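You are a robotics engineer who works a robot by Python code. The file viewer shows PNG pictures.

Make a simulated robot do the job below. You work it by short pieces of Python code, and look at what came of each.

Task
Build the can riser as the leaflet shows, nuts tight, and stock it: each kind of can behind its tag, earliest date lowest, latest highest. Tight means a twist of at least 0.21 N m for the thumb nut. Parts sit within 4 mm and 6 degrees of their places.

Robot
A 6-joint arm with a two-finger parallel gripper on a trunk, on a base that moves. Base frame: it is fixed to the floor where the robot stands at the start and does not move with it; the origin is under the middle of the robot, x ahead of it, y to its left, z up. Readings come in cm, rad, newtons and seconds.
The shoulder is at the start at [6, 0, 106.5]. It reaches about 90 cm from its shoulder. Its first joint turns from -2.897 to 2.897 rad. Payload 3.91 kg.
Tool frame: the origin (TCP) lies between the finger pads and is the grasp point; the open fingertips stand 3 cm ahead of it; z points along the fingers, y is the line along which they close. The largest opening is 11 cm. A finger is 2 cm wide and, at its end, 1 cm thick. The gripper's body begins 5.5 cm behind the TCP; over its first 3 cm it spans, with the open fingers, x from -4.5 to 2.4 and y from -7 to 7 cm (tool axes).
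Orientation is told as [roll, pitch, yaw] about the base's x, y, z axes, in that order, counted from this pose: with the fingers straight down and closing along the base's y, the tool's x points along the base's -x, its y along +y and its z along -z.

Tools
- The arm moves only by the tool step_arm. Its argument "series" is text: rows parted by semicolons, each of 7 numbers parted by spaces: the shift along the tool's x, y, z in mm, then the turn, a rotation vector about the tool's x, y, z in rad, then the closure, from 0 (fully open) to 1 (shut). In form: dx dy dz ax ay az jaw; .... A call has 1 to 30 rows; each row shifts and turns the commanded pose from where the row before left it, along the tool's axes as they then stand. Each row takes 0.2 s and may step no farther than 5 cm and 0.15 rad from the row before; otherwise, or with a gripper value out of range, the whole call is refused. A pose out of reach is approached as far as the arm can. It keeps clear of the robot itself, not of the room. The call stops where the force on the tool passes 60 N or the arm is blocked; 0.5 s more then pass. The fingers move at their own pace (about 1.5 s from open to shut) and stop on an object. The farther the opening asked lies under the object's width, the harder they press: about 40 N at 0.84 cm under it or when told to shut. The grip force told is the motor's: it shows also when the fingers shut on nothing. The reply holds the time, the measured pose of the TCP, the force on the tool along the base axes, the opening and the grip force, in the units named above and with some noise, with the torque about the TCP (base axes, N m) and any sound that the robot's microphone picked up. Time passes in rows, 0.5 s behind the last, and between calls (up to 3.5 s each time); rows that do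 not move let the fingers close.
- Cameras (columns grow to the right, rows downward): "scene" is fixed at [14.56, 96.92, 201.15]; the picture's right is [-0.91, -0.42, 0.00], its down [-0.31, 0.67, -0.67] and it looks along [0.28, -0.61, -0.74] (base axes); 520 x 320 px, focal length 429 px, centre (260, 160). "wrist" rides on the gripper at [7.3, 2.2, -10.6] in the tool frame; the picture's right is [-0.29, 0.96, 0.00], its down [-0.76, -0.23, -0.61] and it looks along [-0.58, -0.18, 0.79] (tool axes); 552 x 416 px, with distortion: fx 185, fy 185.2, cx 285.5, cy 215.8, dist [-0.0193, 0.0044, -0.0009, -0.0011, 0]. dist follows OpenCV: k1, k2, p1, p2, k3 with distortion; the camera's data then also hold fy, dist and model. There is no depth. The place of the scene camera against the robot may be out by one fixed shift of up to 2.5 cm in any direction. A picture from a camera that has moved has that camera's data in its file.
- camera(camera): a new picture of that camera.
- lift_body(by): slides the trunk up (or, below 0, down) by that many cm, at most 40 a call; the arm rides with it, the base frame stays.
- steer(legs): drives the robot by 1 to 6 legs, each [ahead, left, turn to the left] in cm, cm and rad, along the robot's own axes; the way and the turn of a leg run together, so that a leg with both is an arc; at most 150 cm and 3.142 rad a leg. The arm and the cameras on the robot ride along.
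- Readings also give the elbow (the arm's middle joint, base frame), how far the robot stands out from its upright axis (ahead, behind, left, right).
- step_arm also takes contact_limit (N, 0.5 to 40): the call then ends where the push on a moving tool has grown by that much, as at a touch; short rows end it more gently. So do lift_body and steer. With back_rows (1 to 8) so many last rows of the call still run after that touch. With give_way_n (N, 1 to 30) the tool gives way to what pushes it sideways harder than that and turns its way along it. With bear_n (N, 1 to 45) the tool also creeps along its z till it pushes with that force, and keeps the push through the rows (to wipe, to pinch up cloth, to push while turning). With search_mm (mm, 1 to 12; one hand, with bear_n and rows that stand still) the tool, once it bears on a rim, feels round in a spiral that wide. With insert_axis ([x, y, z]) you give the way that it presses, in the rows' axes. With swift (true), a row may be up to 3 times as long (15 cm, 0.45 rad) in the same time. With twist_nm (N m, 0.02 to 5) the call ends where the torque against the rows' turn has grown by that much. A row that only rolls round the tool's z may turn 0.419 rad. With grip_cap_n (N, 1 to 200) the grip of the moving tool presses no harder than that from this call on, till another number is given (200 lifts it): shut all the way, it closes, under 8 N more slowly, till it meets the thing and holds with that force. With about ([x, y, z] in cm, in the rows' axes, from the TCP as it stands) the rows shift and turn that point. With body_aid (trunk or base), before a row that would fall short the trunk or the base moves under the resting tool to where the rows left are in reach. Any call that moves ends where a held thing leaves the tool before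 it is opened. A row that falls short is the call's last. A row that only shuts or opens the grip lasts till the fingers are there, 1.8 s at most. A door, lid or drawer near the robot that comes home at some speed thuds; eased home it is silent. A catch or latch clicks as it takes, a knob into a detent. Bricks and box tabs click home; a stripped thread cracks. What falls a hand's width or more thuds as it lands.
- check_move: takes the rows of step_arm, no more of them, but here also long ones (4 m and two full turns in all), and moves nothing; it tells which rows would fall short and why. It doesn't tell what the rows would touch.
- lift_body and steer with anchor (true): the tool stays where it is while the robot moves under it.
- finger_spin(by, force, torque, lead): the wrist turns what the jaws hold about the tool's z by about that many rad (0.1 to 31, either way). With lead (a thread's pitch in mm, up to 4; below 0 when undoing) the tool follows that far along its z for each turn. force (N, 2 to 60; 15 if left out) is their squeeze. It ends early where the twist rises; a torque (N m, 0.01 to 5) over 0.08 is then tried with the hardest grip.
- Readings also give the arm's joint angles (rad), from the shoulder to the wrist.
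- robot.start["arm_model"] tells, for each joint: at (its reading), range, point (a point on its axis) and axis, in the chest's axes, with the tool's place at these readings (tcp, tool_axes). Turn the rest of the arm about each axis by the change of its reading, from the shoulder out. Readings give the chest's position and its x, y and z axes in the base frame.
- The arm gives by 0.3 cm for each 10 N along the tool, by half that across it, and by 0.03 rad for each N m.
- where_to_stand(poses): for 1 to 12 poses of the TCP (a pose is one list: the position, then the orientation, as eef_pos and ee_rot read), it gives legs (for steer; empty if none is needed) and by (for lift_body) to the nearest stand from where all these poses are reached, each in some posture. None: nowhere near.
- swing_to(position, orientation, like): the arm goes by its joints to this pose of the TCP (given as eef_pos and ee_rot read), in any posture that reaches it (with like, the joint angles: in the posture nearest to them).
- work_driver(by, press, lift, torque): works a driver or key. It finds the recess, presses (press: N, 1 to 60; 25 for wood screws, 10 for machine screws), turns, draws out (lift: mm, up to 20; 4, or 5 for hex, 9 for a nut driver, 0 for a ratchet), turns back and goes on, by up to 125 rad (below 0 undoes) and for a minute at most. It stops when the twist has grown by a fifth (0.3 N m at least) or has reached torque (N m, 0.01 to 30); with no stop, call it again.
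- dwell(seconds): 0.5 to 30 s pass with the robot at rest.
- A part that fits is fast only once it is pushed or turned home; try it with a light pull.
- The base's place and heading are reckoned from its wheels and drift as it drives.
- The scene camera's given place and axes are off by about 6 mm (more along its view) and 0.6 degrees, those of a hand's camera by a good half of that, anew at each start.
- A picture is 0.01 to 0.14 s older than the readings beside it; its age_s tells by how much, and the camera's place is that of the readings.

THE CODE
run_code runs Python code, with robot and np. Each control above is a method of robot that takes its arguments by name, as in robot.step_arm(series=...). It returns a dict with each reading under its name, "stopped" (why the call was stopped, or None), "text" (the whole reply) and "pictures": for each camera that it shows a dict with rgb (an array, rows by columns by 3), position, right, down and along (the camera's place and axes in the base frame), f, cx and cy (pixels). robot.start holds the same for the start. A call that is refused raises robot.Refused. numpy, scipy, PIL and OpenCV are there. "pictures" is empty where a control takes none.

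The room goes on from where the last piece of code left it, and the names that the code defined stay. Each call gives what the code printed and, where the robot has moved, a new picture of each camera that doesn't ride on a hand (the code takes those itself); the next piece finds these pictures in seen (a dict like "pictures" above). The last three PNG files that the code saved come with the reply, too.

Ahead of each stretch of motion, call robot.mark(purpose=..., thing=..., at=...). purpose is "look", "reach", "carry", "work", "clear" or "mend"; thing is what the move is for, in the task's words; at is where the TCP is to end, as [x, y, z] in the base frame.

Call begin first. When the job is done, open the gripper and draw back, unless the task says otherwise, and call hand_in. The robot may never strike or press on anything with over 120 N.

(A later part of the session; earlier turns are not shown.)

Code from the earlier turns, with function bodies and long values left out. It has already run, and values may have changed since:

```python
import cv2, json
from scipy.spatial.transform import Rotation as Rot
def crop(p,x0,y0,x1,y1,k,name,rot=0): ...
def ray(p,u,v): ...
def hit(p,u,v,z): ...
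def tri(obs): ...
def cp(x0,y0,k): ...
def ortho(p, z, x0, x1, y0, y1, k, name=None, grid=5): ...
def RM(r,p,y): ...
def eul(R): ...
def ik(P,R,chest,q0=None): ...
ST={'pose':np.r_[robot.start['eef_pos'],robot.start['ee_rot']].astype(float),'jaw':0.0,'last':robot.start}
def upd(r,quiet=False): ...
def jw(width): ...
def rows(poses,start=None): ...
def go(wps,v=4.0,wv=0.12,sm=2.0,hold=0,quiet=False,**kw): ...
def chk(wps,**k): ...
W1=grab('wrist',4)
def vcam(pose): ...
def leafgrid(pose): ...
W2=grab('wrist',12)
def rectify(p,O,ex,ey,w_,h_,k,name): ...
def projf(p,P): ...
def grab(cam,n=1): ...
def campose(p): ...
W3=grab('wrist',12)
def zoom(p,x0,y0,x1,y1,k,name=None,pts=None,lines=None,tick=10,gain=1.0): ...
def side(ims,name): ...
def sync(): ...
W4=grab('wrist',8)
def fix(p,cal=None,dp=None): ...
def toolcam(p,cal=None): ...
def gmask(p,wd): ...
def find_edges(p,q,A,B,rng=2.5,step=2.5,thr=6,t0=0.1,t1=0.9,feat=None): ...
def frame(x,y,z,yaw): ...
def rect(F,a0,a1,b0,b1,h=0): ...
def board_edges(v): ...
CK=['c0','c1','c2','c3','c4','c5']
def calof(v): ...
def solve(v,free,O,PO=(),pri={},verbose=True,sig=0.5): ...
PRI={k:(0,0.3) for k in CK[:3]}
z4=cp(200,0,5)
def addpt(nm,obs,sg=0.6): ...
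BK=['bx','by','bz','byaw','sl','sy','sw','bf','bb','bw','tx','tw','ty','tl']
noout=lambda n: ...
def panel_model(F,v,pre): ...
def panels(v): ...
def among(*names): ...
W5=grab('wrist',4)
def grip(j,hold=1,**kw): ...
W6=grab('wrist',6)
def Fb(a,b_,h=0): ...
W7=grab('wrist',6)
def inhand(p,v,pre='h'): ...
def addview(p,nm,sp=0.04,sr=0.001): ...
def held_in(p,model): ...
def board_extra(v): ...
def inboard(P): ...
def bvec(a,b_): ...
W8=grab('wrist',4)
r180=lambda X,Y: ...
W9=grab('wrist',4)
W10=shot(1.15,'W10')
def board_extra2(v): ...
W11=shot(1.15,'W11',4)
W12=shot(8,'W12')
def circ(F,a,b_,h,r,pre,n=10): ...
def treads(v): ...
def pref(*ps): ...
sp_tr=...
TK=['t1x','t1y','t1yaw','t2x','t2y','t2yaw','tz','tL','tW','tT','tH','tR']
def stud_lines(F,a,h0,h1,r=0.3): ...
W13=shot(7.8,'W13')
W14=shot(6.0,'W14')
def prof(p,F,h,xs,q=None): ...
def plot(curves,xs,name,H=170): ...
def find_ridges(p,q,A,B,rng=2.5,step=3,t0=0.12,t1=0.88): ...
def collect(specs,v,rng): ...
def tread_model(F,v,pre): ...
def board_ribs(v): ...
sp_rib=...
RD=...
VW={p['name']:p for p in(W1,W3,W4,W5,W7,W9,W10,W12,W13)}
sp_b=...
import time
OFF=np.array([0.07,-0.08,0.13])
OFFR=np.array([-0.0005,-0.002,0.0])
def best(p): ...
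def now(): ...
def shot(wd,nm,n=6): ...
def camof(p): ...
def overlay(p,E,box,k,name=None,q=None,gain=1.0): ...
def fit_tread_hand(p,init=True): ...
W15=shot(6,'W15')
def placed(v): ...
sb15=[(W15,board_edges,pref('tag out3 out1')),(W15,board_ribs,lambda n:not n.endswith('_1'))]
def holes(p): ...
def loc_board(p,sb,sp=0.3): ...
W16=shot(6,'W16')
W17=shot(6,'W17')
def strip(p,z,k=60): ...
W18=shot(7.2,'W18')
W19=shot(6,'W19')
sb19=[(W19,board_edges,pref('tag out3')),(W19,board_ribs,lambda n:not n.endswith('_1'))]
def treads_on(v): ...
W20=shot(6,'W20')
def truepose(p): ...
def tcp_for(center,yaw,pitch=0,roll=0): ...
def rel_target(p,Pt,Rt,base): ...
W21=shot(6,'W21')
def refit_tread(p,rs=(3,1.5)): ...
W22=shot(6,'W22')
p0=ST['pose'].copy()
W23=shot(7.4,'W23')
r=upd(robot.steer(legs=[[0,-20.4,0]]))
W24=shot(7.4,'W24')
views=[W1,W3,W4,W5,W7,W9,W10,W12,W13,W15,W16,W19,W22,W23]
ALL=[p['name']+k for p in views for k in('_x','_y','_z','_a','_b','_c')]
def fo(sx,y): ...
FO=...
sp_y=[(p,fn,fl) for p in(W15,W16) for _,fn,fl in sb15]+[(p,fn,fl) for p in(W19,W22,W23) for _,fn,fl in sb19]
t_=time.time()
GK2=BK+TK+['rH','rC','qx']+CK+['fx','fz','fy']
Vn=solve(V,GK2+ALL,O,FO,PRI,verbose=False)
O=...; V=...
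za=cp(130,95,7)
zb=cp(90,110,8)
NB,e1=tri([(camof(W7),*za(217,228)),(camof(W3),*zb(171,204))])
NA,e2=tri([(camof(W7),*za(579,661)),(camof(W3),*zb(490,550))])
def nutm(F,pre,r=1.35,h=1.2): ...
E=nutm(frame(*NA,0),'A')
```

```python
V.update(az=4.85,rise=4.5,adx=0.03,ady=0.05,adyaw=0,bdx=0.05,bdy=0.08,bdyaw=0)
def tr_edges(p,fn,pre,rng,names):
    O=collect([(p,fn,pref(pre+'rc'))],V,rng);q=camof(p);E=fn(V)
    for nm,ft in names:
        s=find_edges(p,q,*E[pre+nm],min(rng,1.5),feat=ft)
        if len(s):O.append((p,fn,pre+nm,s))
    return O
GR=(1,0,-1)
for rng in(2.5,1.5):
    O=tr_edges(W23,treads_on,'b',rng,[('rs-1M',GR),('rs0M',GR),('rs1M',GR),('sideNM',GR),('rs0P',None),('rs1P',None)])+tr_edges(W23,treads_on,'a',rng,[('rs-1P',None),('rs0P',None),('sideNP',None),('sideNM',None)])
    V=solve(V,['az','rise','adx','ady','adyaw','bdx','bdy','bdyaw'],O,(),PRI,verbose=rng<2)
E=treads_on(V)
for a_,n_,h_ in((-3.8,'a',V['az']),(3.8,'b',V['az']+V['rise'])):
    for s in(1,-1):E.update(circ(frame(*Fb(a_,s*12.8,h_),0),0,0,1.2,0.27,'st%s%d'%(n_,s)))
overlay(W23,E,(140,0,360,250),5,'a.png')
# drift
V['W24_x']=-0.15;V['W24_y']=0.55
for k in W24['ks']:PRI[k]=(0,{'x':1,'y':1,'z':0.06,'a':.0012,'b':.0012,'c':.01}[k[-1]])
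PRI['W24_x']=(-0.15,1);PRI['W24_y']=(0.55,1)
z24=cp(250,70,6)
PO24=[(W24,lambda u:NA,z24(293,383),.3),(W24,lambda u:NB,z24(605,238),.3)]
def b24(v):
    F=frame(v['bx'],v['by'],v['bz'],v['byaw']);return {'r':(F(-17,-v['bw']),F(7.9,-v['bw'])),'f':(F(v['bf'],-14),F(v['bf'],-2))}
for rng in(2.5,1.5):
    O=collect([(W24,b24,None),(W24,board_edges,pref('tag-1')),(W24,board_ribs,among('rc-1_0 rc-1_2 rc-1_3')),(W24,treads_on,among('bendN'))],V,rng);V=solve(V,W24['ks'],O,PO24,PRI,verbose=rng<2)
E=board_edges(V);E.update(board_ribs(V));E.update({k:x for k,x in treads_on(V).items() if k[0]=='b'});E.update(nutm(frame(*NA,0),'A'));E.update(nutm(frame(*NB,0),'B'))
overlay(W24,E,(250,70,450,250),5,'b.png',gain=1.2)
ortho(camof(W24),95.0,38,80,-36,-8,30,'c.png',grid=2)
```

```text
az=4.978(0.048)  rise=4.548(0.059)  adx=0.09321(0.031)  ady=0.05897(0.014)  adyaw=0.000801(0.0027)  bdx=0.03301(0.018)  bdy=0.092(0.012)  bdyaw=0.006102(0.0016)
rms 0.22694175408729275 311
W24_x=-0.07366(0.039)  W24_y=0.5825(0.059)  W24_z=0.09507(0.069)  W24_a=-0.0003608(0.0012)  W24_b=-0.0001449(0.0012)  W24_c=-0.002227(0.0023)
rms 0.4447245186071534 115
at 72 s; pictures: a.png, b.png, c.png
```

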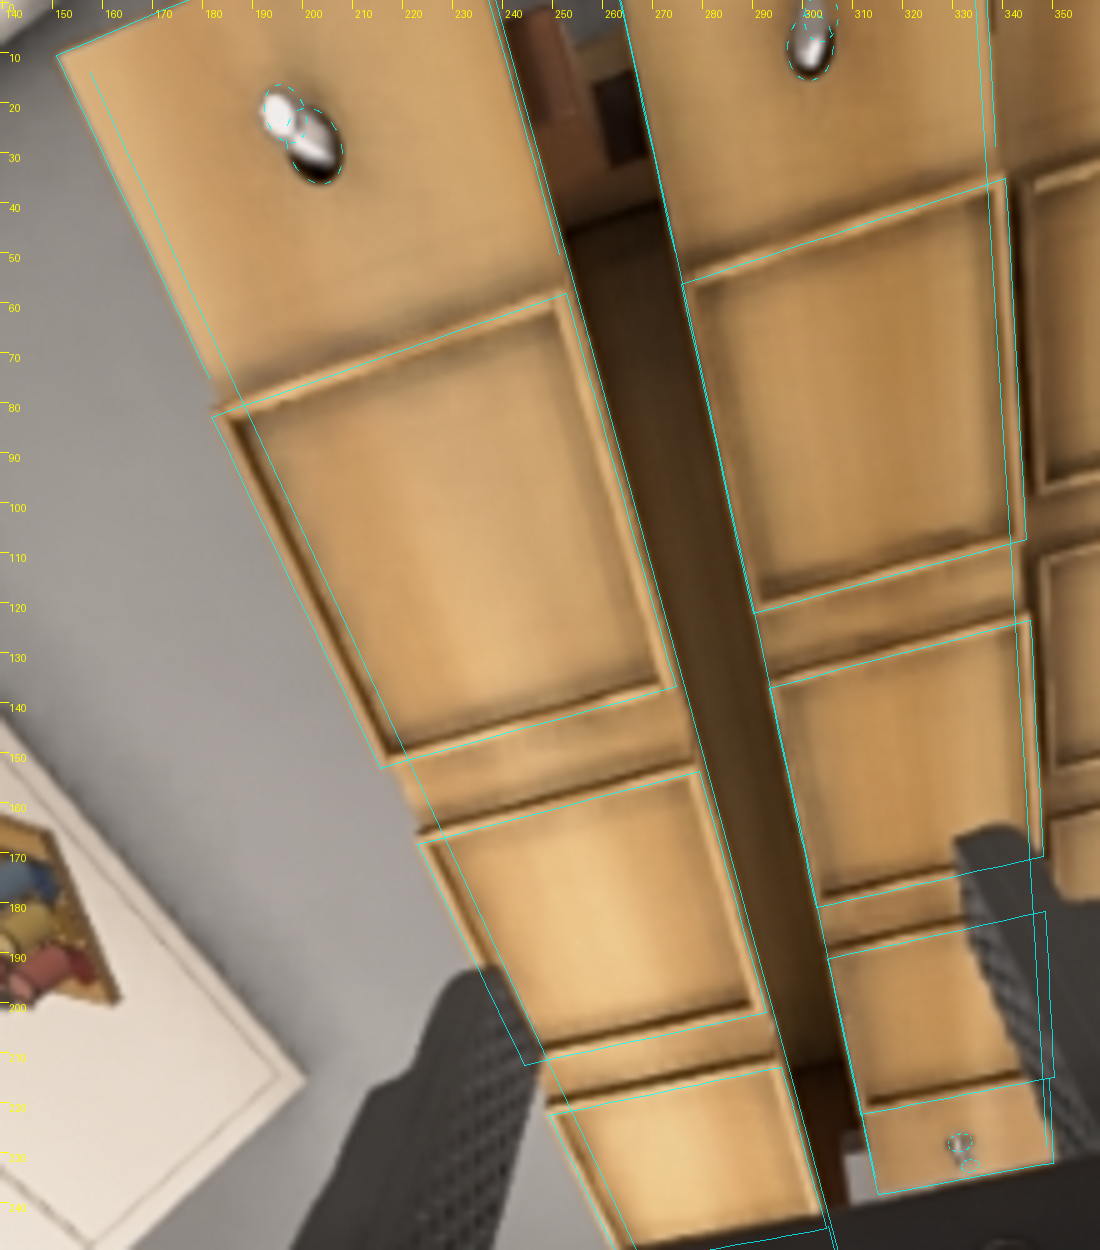

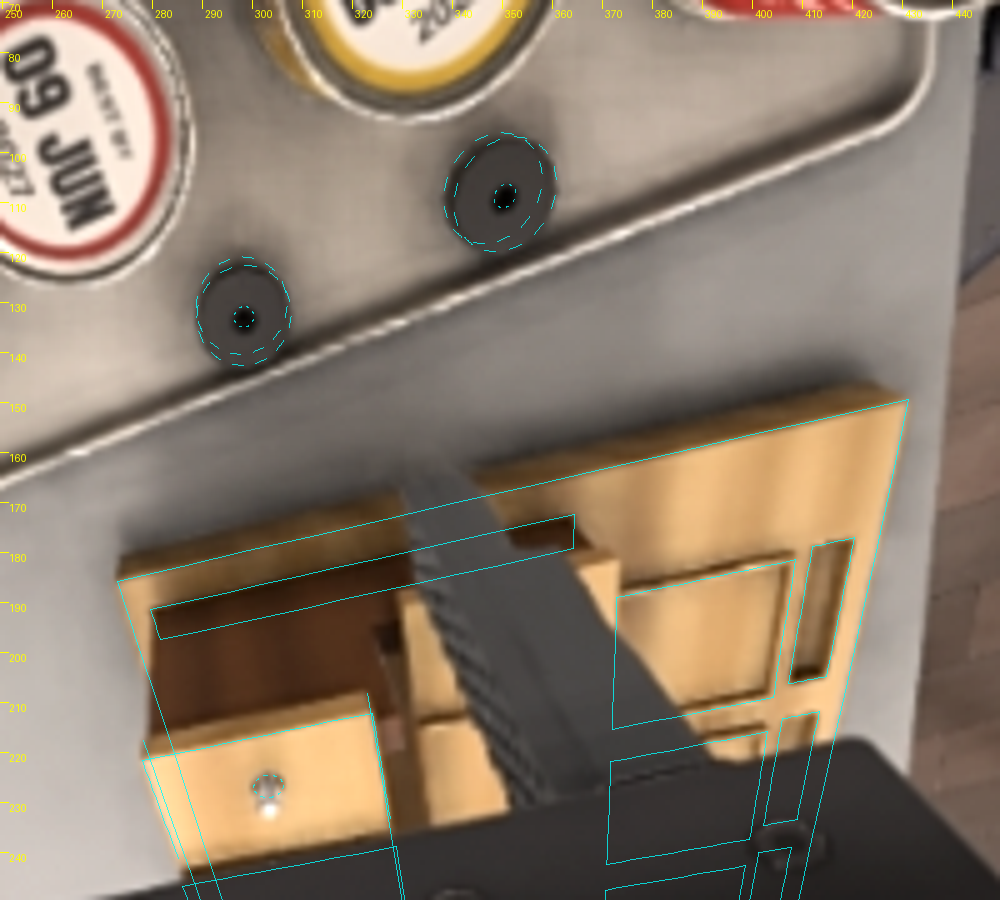

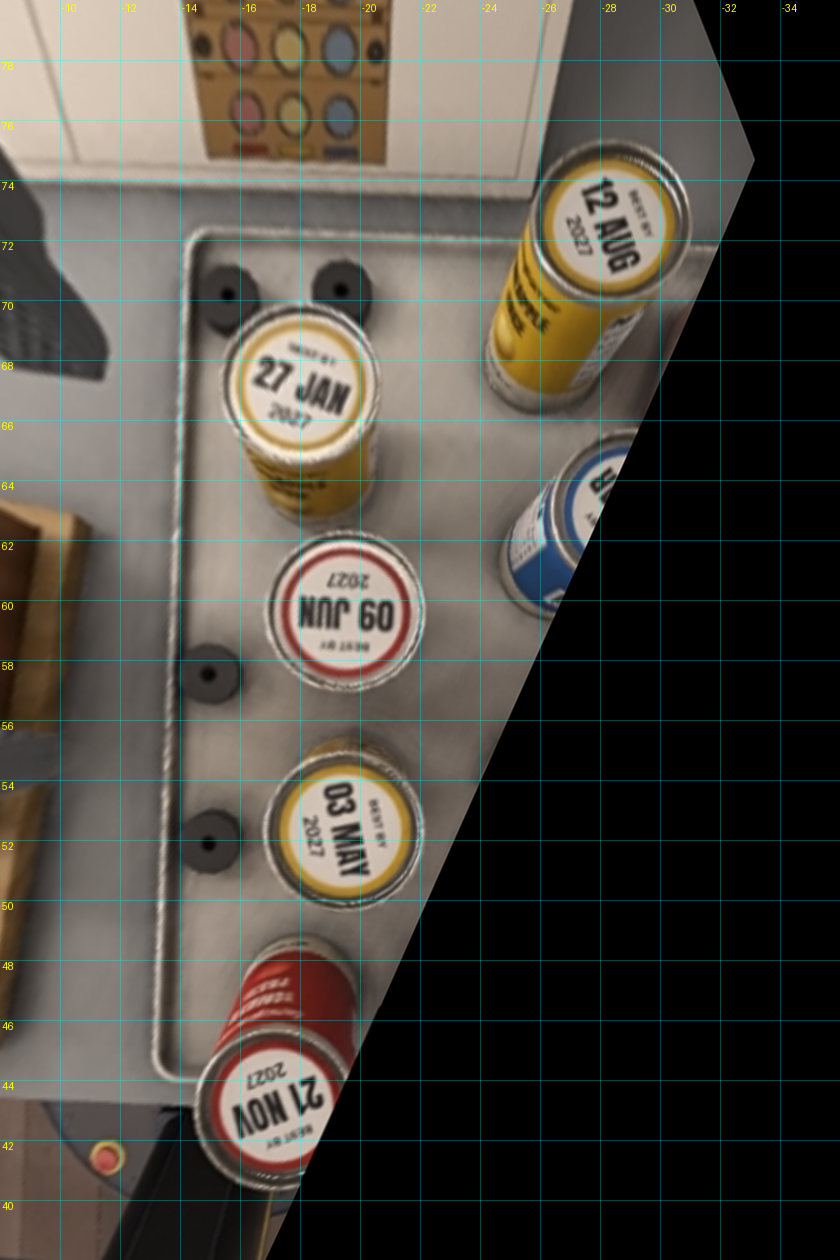

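```python
dxy=np.array([V['W24_x'],V['W24_y'],0]);dth=V['W24_c']*0.7;C0=W24['tcp'][0].copy()
Rz=Rot.from_rotvec([0,0,-dth]).as_matrix()
def o2n(P): return C0+Rz@(np.array(P)-dxy-C0)
for p in views+[W8,W11,W2,W6,W14,W17,W18,W20,W21]:
    P,E_=p['tcp'];p['tcp']=(o2n(P),E_-[0,0,dth])
b_=o2n([V['bx'],V['by'],V['bz']]);V['bx'],V['by']=b_[:2];V['byaw']-=dth
NA=o2n(NA);NB=o2n(NB);V['W24_x']=V['W24_y']=0;V['W24_c']-=dth
print(b_,V['byaw'],NA,NB)
CAN={'yJAN':(67.3,-18.6),'rJUN':(59.8,-20.1),'yMAY':(52.4,-20.1),'rNOV':(43.2,-17.8),'yAUG':(72.7,-29.0)}
for k,(x,y) in CAN.items():V[k+'x']=x;V[k+'y']=y
V.update(cz=95.0,cr=1.93,cR=2.65)
def cans(v):
    E={}
    for k in CAN:E.update(circ(frame(v[k+'x'],v[k+'y'],v['cz'],0),0,0,0,v['cr'],k+'_',16))
    return E
side([ortho(camof(p),95.0,38,80,-38,-12,22,grid=2) for p in(W24,W3,W7)],'a.png')
q=camof(W24)
r3=lambda X,Y:(551-(X/3-.5),279-(Y/3-.5))
NC=hit(q,*r3(1051,317),NA[2]);ND=hit(q,*r3(1123,401),NA[2]);print(NC,ND,hit(q,*r3(759,437),NA[2]))
```

```text
[59.562  8.067 87.994] -0.17226639092724363 [ 57.816 -13.888  87.757] [ 50.245 -13.879  87.792]
[ 74.749 -14.581  87.757] [ 75.079 -19.682  87.757] [ 57.839 -13.757  87.757]
at 72 s; pictures: a.png
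```

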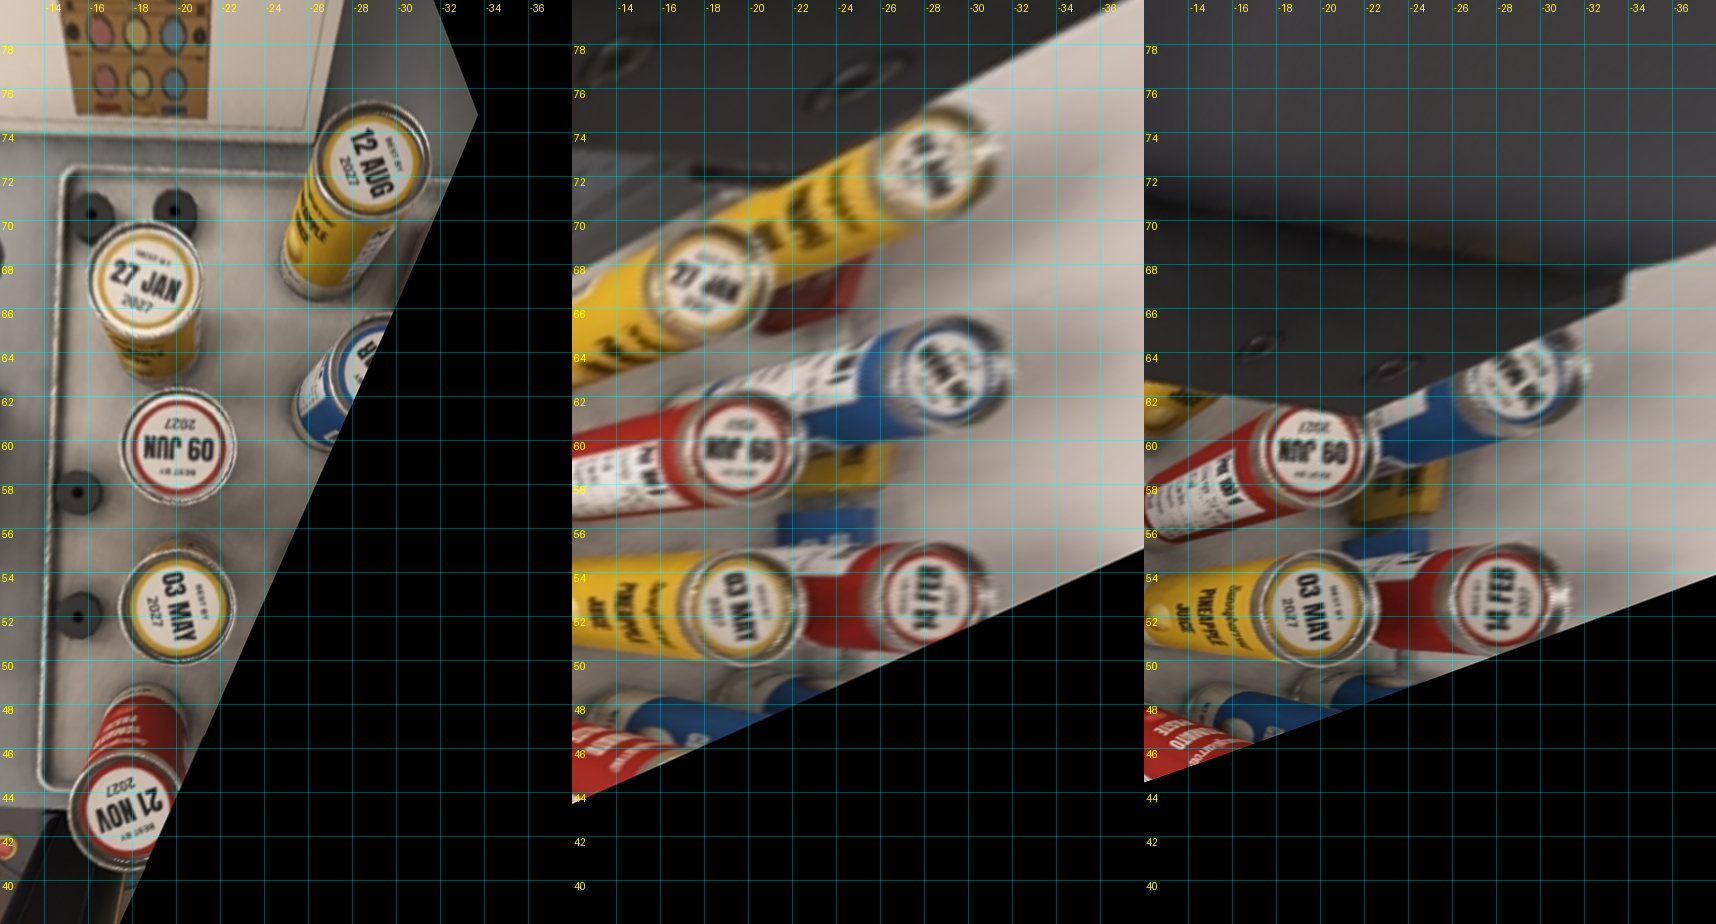

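```python
robot.mark(purpose='reach',thing='thumb nut',at=[57.82,-13.85,90.15])
go([(57.82,-13.85,96,0,0,1.45,jw(4.2)),(57.82,-13.85,92.2,0,0,1.45,jw(4.2),2)],v=3.5)
W25=shot(4.2,'W25');print(W25['tcp'])
def blob(p,uv,r=4.5,it=4):
    # centre of a dark hole near uv
    g=p['rgbf'].mean(2);u,v=uv;Y,X=np.mgrid[:g.shape[0],:g.shape[1]]
    for i in range(it):
        m=(X-u)**2+(Y-v)**2<=r*r;val=g[m];lo=val.min();hi=np.percentile(val,85)
        wg=np.clip((hi-0.3*(hi-lo))-val,0,0.5*(hi-lo));u=(X[m]*wg).sum()/wg.sum();v=(Y[m]*wg).sum()/wg.sum()
    return u,v
def find_nut(p,N,name='a.png'):
    q=camof(p);uv=projf(q,N)[0];sc=np.linalg.norm(projf(q,N+[0.3,0,0])[0]-uv)
    u,v=blob(p,uv,r=sc*2.0);u,v=blob(p,(u,v),r=sc*1.7);X=hit(q,u,v,N[2]);u0,v0=int(u),int(v)
    overlay(p,nutm(frame(*X,0),'n',1.33,1.1),(u0-45,max(0,v0-40),u0+45,v0+40),8,name,gain=1.8);return X
X=find_nut(W25,NA);print(X,X-W25['tcp'][0])
```

```text
t 73.9 pos [57.76, -13.95, 92.27] rot [-0.003, -0.009, 1.453] F [-1.5, -1.0, -0.7] T [-0.01, 0.02, 0.02] w 4.17 gf 0.1 stop None
   > joints allow a turn about the tool's z of: [4.712, -1.222]
(array([ 57.79 , -13.969,  92.134]), array([-0.003, -0.006,  1.451]))
[ 57.797 -13.775  87.757] [ 0.007  0.194 -4.377]
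at 74 s; pictures: scene, a.png
```

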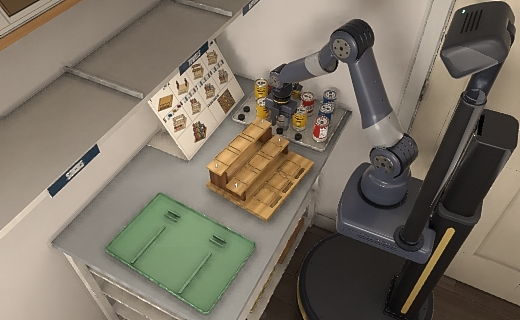

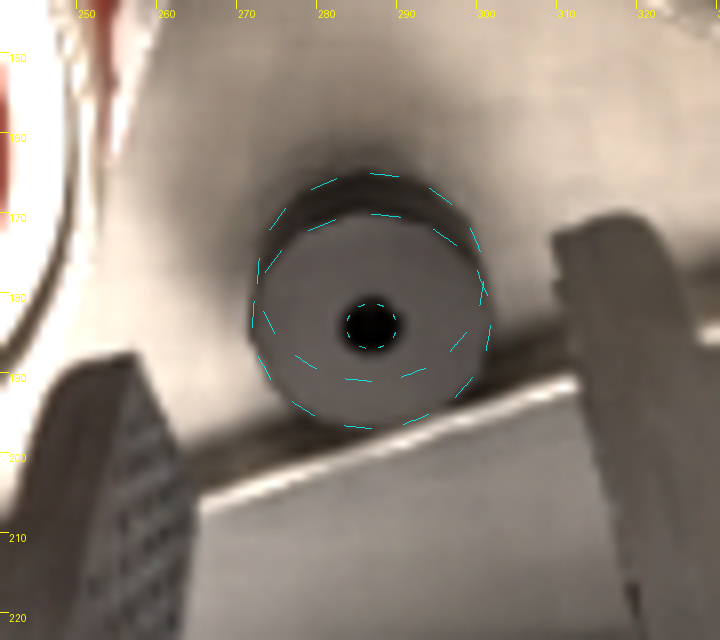

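```python
p0=ST['pose'].copy();d=X-W25['tcp'][0]
r=go([(p0[0]+d[0],p0[1]+d[1]-0.02,p0[2]+d[2]+2.38,0.002,0.004,p0[5],jw(3.8),1.0)],sm=1,contact_limit=6)
assert not r['stopped']
grip(1.0,1)
W26=shot(2.6,'W26');print(W26['tcp'])
X=find_nut(W26,np.r_[W26['tcp'][0][:2],NA[2]]);print(X,RM(*W26['tcp'][1]).T@(X-W26['tcp'][0]))
```

```text
t 75.2 pos [57.91, -13.83, 90.32] rot [0.002, 0.004, 1.453] F [-0.8, -0.5, 0.3] T [-0.03, 0.02, 0.04] w 3.81 gf 0.0 stop None
   > joints allow a turn about the tool's z of: [4.712, -1.222]
t 75.9 pos [57.96, -13.86, 90.32] rot [0.002, 0.006, 1.453] F [0.8, -0.2, 1.1] T [-0.02, -0.01, 0.01] w 2.56 gf 40.1 stop None
   > mean force: [0.07, -0.25, 0.11]
   > joints allow a turn about the tool's z of: [4.712, -1.222]
(array([ 57.881, -13.748,  90.269]), array([0.002, 0.007, 1.451]))
[ 57.909 -13.728  87.757] [-0.042 -0.03   2.512]
at 76 s; pictures: scene, a.png
```

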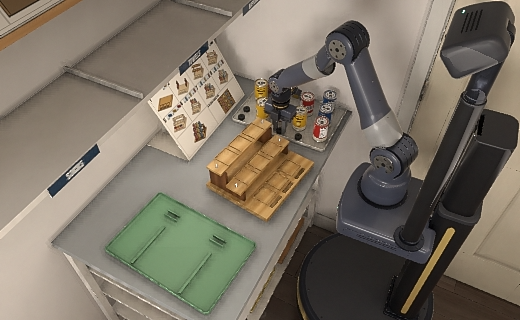

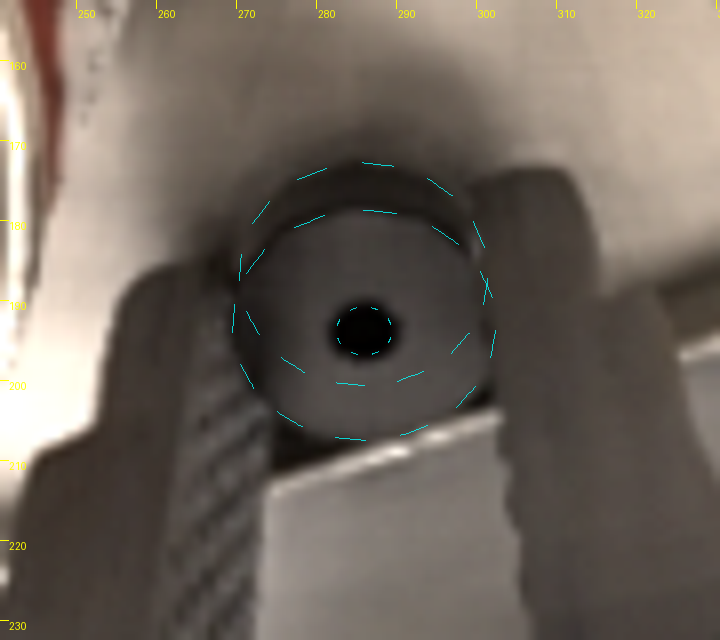

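```python
def stud_guess(row,s):
    return Fb(3.85 if row=='b' else -3.76,s*12.8+0.02,V['az']+(V['rise'] if row=='b' else 0)+1.2)
S=stud_guess('b',-1);print(S)
p0=ST['pose'].copy()
robot.mark(purpose='carry',thing='thumb nut onto the upper right stud',at=[S[0],S[1],S[2]+3.6])
go([(p0[0],p0[1],103.5,0.002,0.004,p0[5],1,3.5),(S[0],S[1]-1,S[2]+7.5,0.002,0.004,p0[5],1),(S[0],S[1],S[2]+7.4,0.002,0.004,p0[5],1)],v=3.5)
W27=shot(2.6,'W27');print(W27['tcp'])
def studm(S,pre='s'):
    F=frame(*S,0);E=circ(F,0,0,0,0.24,pre+'t',12);E.update(circ(F,0,0,-1.2,0.3,pre+'b',12));return E
E=treads_on(V);E.update(studm(S))
side([overlay(W27,E,(200,80,380,250),5),zoom(W27,265,140,305,180,20,lines=[projf(camof(W27),np.array(e_)) for e_ in studm(S).values()])],'a.png')
```

```text
[61.164 -5.184 98.72 ]
t 78.1 pos [61.07, -5.07, 106.16] rot [0.002, 0.006, 1.453] F [-0.2, -1.1, -0.4] T [-0.01, 0.01, 0.0] w 2.56 gf 39.7 stop None
   > joints allow a turn about the tool's z of: [4.538, -1.396]
(array([ 60.979,  -5.014, 106.066]), array([0.003, 0.008, 1.451]))
at 78 s; pictures: scene, a.png
```

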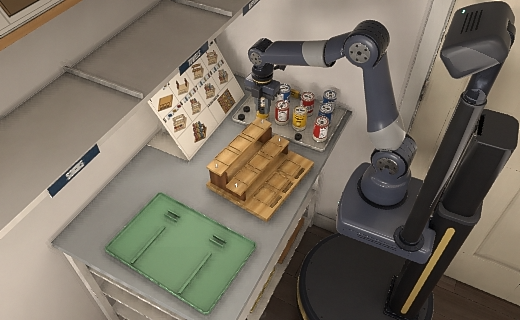

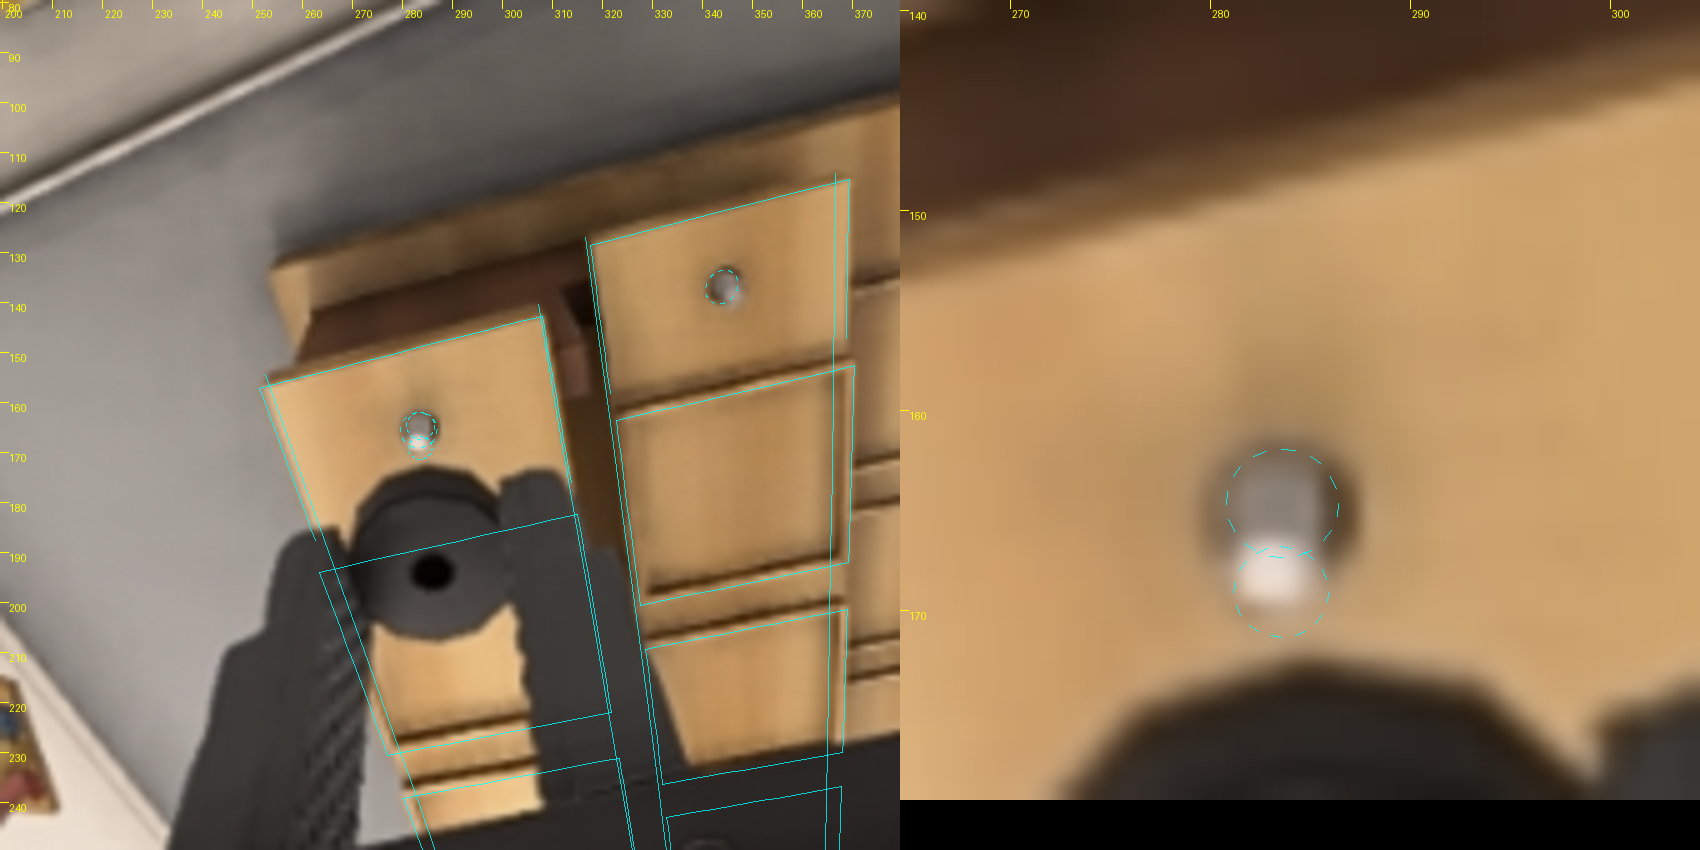

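```python
side([zoom(W23,185,10,215,40,20),zoom(W24,290,215,320,245,20),zoom(W27,330,122,360,152,20)],'a.png')
print(tri([(camof(W23),195.4,22.6),(camof(W24),303.2,231.3),(camof(W27),283.1,168.1)]),S)
```

```text
(array([61.232, -5.261, 98.559]), [array([0.1, 0.1]), array([ 0.3, -0. ]), array([-0.4,  0. ])]) [61.164 -5.184 98.72 ]
at 78 s; pictures: a.png
```

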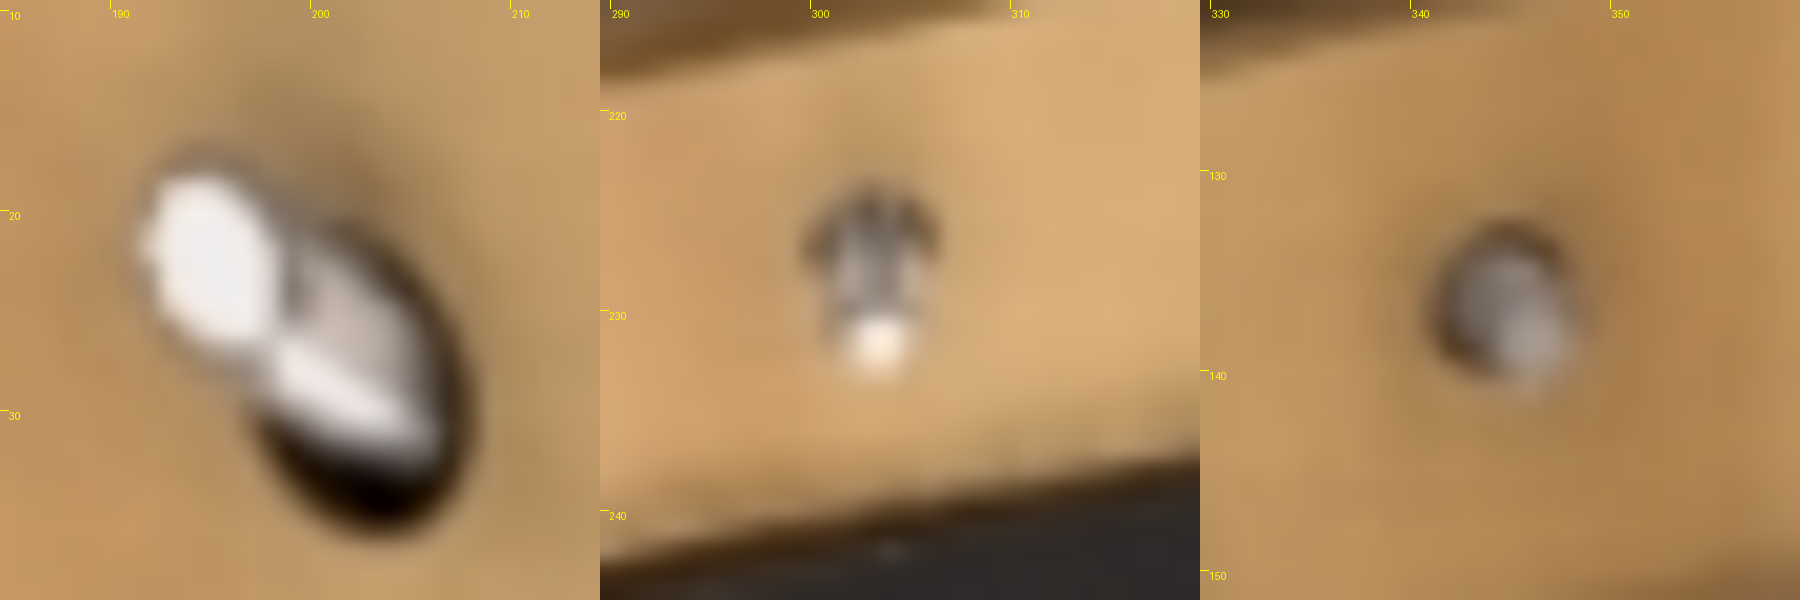

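```python
def nut_to_stud(p,uv,zs,inh,above=0.35):
    S=hit(camof(p),*uv,zs);P,E_=p['tcp'];yaw=E_[2]
    Pt=S-RM(0,0,yaw)@np.array([inh[0],inh[1],inh[2]+1.1])
    p0=ST['pose'].copy();t=np.r_[p0[:3]+Pt-P,p0[3]-E_[0],p0[4]-E_[1],p0[5]];print('stud',S,'tcp at touch',Pt)
    go([(t[0],t[1],t[2]+above+0.8,*t[3:],1,1.5),(t[0],t[1],t[2]+above,*t[3:],1,0.6)],sm=1,quiet=True)
    return t,S,Pt
t,S,Pt=nut_to_stud(W27,(283.1,168.1),98.56,(-0.04,-0.01,2.5))
W28=shot(2.6,'W28');print(W28['tcp'])
def nut_mask(p):
    tc=toolcam(p);pts=[(1.45*np.cos(a),1.45*np.sin(a),z) for a in np.linspace(0,6.28,16) for z in(2.3,3.7)]
    cv2.fillConvexPoly(p['mask'],cv2.convexHull(projf(tc,np.array(pts)).astype(np.int32)),1)
def loc_end(p,end='N'):
    nut_mask(p)
    for k in p['ks']:PRI[k]=(0,{'x':.3,'y':.3,'z':0.05,'a':.001,'b':.001,'c':.002}[k[-1]])
    nm=('bendN aendN asideN bsideNM arc-1M arc-1P ars-1 brc-1P brc0M' if end=='N' else 'bendF aendF asideF bsideF arc1 ars1 brc1 brs1')
    for rng in(2.5,1.5):
        O=collect([(p,treads_on,pref(nm))],V,rng);V.update(solve(V,p['ks'],O,(),PRI,verbose=rng<2))
loc_end(W27);loc_end(W28)
S=hit(camof(W27),283.1,168.1,98.56);P,R=truepose(W28);print('stud',S,'nut',P+R@np.array([-0.04,-0.01,3.6]))
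```

```text
stud [61.192 -5.244 98.56 ] tcp at touch [ 61.177  -5.283 102.16 ]
(array([ 61.307,  -5.405, 102.556]), array([ 0.   , -0.005,  1.451]))
W27_x=0.02942(0.021)  W27_y=-0.006786(0.025)  W27_z=0.0125(0.037)  W27_a=-4.659e-05(0.00098)  W27_b=0.000204(0.001)  W27_c=0.001698(0.0022)
rms 0.4923743155026352 122
W28_x=0.1463(0.019)  W28_y=0.07067(0.032)  W28_z=0.06588(0.044)  W28_a=0.0001727(0.001)  W28_b=0.0001521(0.001)  W28_c=0.00581(0.0036)
rms 0.7540591109162301 114
stud [61.223 -5.246 98.56 ] nut [61.468 -5.277 99.022]
at 79 s; pictures: scene
```

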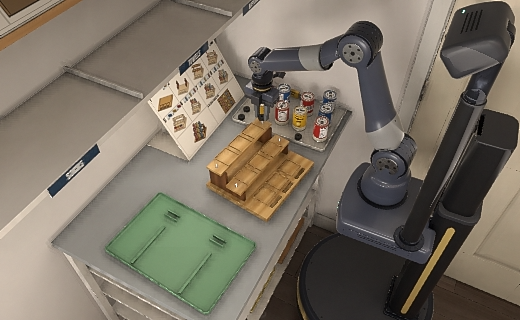

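```python
E=treads_on(V)
side([overlay(W28,E,(220,100,390,250),5),overlay(W27,E,(220,100,390,250),5)],'a.png')
print(ST['meas'],ST['pose'],campose(W28))
```

```text
[ 61.4    -5.48  102.68   -0.003  -0.006   1.453] [ 61.363  -5.453 102.563  -0.001  -0.004   1.45 ] (array([ 61.283,  -5.411, 102.561]), array([ 0.001, -0.005,  1.45 ]))
at 79 s; pictures: a.png
```

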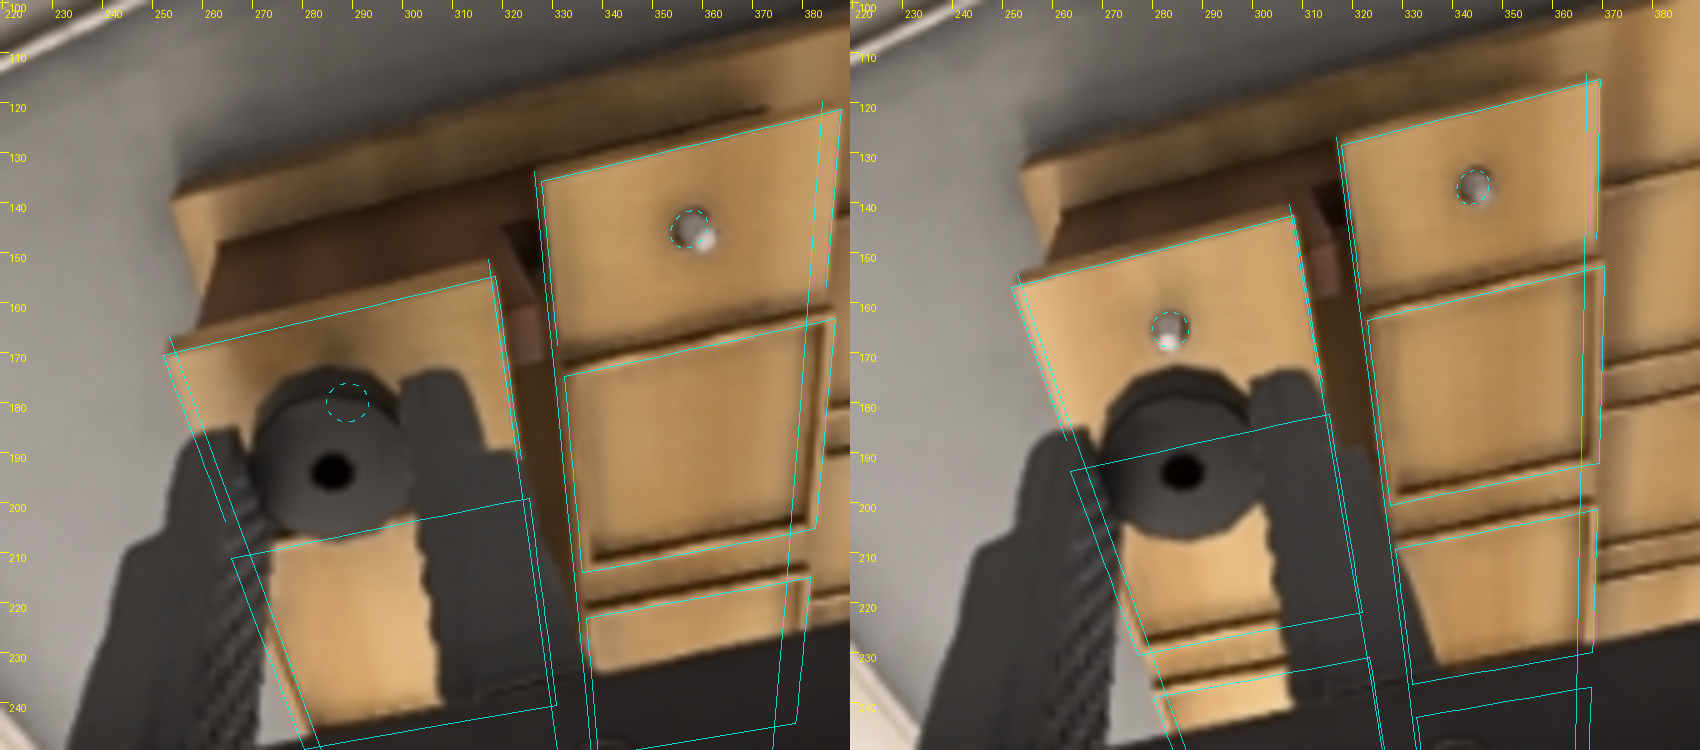

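```python
def loc_end(p,row,end='N',verbose=False):
    nut_mask(p)
    for k in p['ks']:PRI[k]=(0,{'x':.3,'y':.3,'z':0.05,'a':.001,'b':.001,'c':.001}[k[-1]])
    for rng in(2.5,1.3):
        q=camof(p);E=treads_on(V);O=[]
        for nm,ft in((row+'end'+end,None),(row+'side'+end+'M',GR if row=='b' else None),(row+'side'+end+'P',None)):
            s=find_edges(p,q,*E[nm],rng,feat=ft)
            if len(s):O.append((p,treads_on,nm,s))
        V.update(solve(V,p['ks'],O,(),PRI,verbose=verbose and rng<2))
def nutpos(p,inh):
    P,R=truepose(p);return P+R@np.array([inh[0],inh[1],inh[2]+1.1])
inh=(-0.04,-0.01,2.5)
loc_end(W27,'b');loc_end(W28,'b',verbose=True)
S=hit(camof(W27),283.1,168.1,98.56);d=S-nutpos(W28,inh);print(S,d)
p0=ST['pose'].copy();P=p0[:3]+np.r_[0.7*d[:2],0]
r=go([(P[0],P[1],P[2]-0.15,p0[3],p0[4]+0.002,p0[5],1,0.15),(P[0],P[1],P[2]-1.3,p0[3],p0[4]+0.002,p0[5],1,0.2)],sm=1,contact_limit=4)
W29=shot(2.6,'W29');loc_end(W29,'b',verbose=True);print(S-nutpos(W29,inh))
overlay(W29,treads_on(V),(220,100,390,250),5,'a.png')
```

```text
W28_x=0.1469(0.019)  W28_y=0.05366(0.029)  W28_z=0.01643(0.046)  W28_a=-4.279e-06(0.001)  W28_b=-2.062e-05(0.001)  W28_c=2.032e-05(0.001)
rms 0.2774779979383695 34
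[61.236 -5.244 98.56 ] [-0.234  0.051 -0.412]
t 80.9 pos [61.3, -5.46, 102.56] rot [-0.003, -0.006, 1.453] F [-0.6, 0.0, 0.4] T [-0.01, 0.0, 0.05] w 2.54 gf 39.7 stop stopped in row 5: the force on the tool changed by as much as was asked; the commanded pose now lies on the row's line, as far along as the tool got
   > joints allow a turn about the tool's z of: [4.538, -1.396]
   > stopped in row 5: the force on the tool changed by as much as was asked; the commanded pose now lies on the row's line, as far along as the tool got
W29_x=0.07809(0.02)  W29_y=0.01393(0.031)  W29_z=0.03371(0.053)  W29_a=-1.002e-05(0.001)  W29_b=-2.259e-05(0.001)  W29_c=1.915e-05(0.001)
rms 0.24743704730232247 40
[-0.064  0.068 -0.346]
at 81 s; pictures: scene, a.png
```

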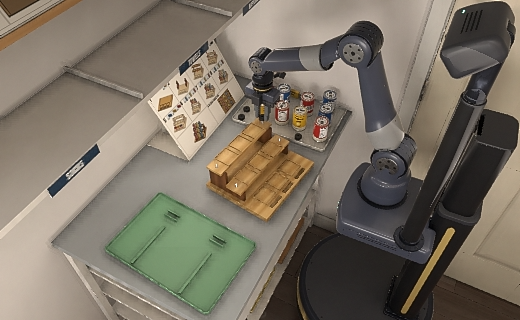

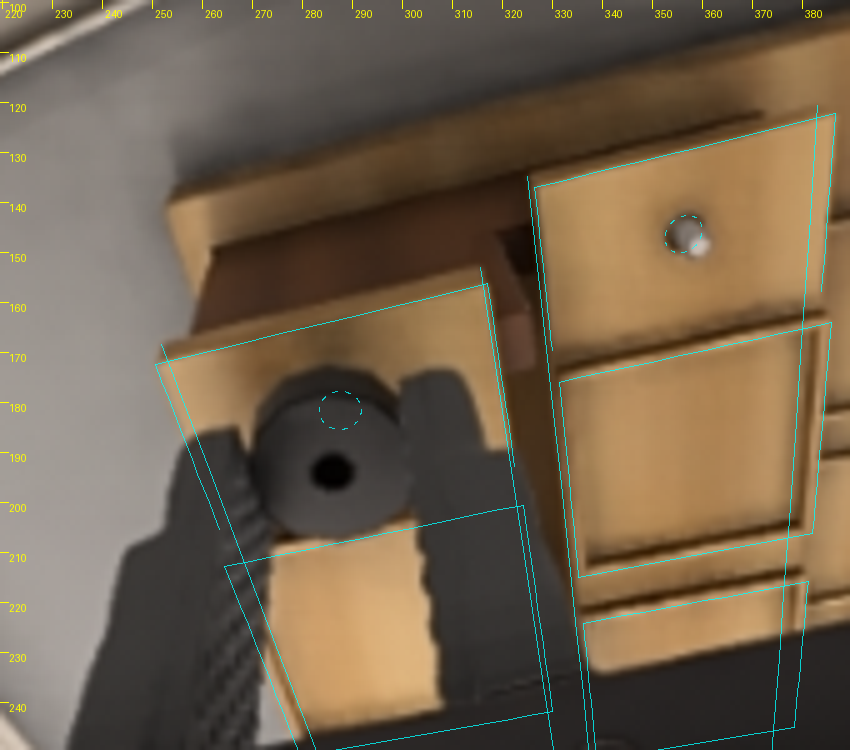

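```python
robot.mark(purpose='work',thing='thumb nut: start the thread',at=list(now()[:3]))
def start_thread(dxy=(0,0),turn=4.2,n=14,bear=5,tw=0.15):
    R=RM(*ST['pose'][3:6]);d=R.T@np.r_[dxy[0],dxy[1],0]*10
    L=['%.3f %.3f 0 0 0 0 1'%(d[0],d[1]),'0 0 0 0 0 0 1']+['0 0 0 0 0 %.4f 1'%(turn/n)]*n
    z0=now();r=upd(robot.step_arm(series='; '.join(L),bear_n=bear,twist_nm=tw))
    ST['pose'][5]-=turn;sync();print('moved',ST['pose']-z0);return r
r=start_thread((-0.04,0.05))
W30=shot(2.6,'W30');zoom(W30,200,100,400,250,5,'a.png',gain=1.3)
```

```text
t 84.6 pos [61.12, -5.39, 101.9] rot [-0.002, 0.006, -2.756] F [1.2, 1.2, 4.2] T [0.11, 0.12, 0.05] w 2.52 gf 40.1 stop None
   > joints allow a turn about the tool's z of: [0.349, -5.585]
moved [-0.173  0.11  -0.743 -0.004  0.011 -4.209]
at 85 s; pictures: scene, a.png
```

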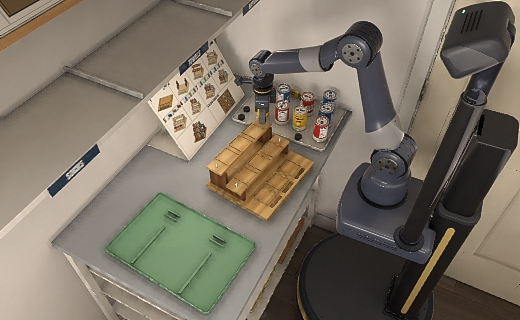

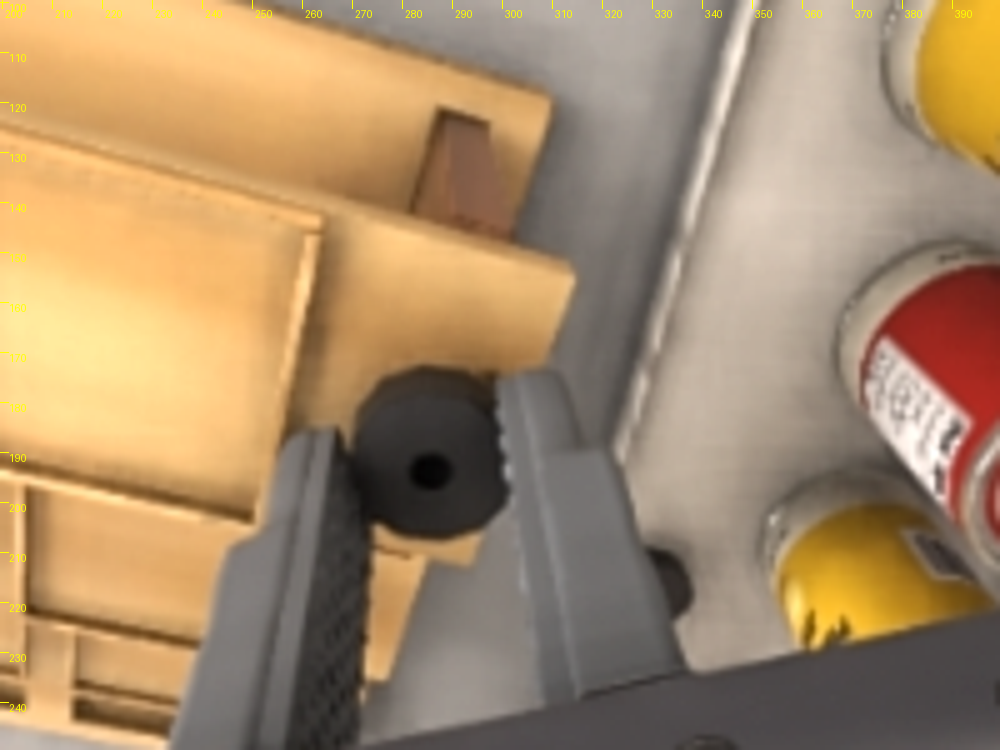

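```python
robot.mark(purpose='work',thing='thumb nut: screw it down',at=list(now()[:3]-[0,0,0.5]))
def spin(by,lead=1.0,torque=0.27,force=15):
    r=upd(robot.finger_spin(by=by,force=force,torque=torque,lead=lead));print({k:v for k,v in r.items() if k not in robot.start and k!='pictures'});sync();ST['jaw']=jw(r['grip_width']);print(ST['pose']);return r
def hole_z(p,guess=2.5):
    tc=toolcam(p);uv=projf(tc,np.array([0,0,guess]))[0];u,v=blob(p,uv,r=7);u,v=blob(p,(u,v),r=6)
    d=ray(tc,u,v);t=-(tc['position'][:2]@d[:2])/(d[:2]@d[:2]);X=tc['position']+t*d
    return np.round([u,v],1),X.round(2),round(p['tcp'][0][2]-X[2],2)
print(hole_z(W29),hole_z(W30))
r=spin(12.6)
W31=shot(3.4,'W31');print(hole_z(W31));zoom(W31,200,100,400,250,5,'a.png',gain=1.3)
```

```text
(array([286. , 193.9]), array([ 0.01, -0.02,  2.43]), np.float64(100.04)) (array([285.5, 194. ]), array([ 0.02, -0.06,  2.42]), np.float64(99.31))
t 141.3 pos [61.23, -5.46, 101.63] rot [-0.009, -0.006, 0.346] F [0.3, -0.6, -0.9] T [0.01, 0.01, 0.02] w 4.04 gf 0.0 stop None
   > mean force: [0.0, -0.22, 0.06]
   > fingers rolled: 12.601
   > strokes: 6
{'mean force': [0.0, -0.22, 0.06], 'fingers rolled': 12.601, 'strokes': 6}
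[ 61.145  -5.409 101.481  -0.009  -0.001   0.344]
(array([286.3, 193.2]), array([-0.  ,  0.01,  2.54]), np.float64(98.94))
at 141 s; pictures: scene, a.png
```

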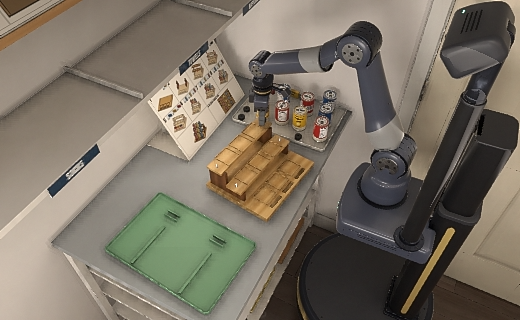

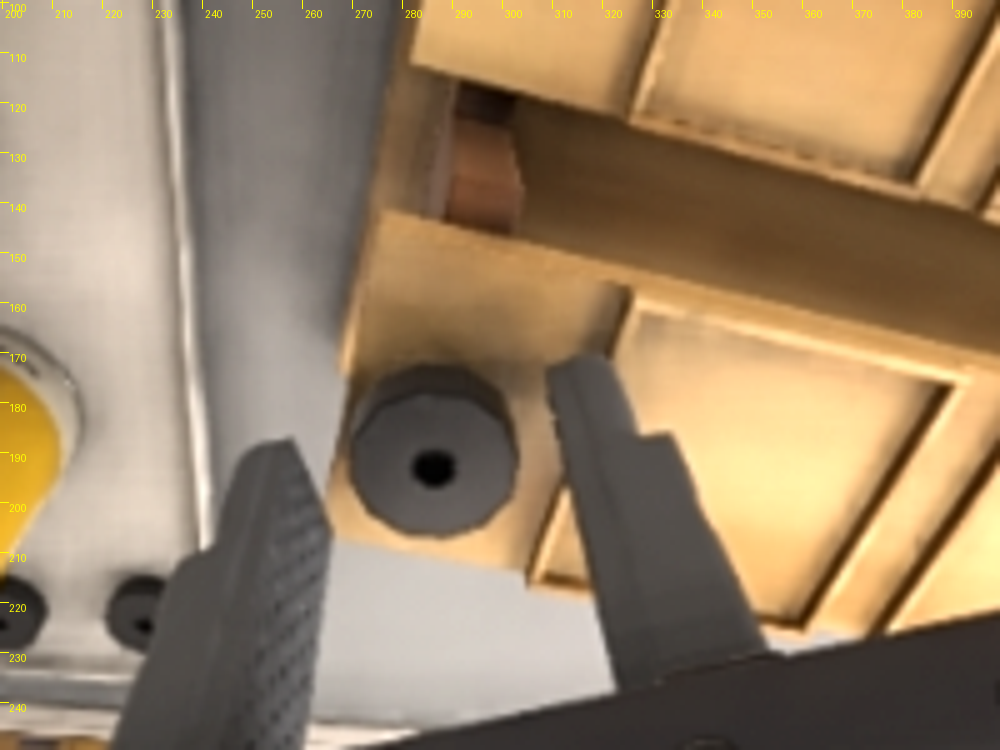

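```python
r=spin(28,lead=0.9,torque=0.27)
W32=shot(r['grip_width'],'W32');print(hole_z(W32));zoom(W32,200,100,400,250,5,'a.png',gain=1.3)
```

```text
t 188.7 pos [61.21, -5.35, 101.53] rot [-0.006, -0.017, -0.876] F [0.1, 0.0, -0.2] T [0.02, 0.0, 0.0] w 4.0 gf 0.1 stop the twist at the wrist rose to the torque asked for
   > mean force: [-0.24, 0.14, -0.41]
   > fingers rolled: 11.327
   > strokes: 6
   > stopped: the twist at the wrist rose to the torque asked for
{'mean force': [-0.24, 0.14, -0.41], 'fingers rolled': 11.327, 'strokes': 6}
[ 61.136  -5.281 101.461  -0.006  -0.015  -0.878]
(array([286.3, 193.9]), array([-0.  ,  0.  ,  2.44]), np.float64(99.02))
at 189 s; pictures: scene, a.png
```

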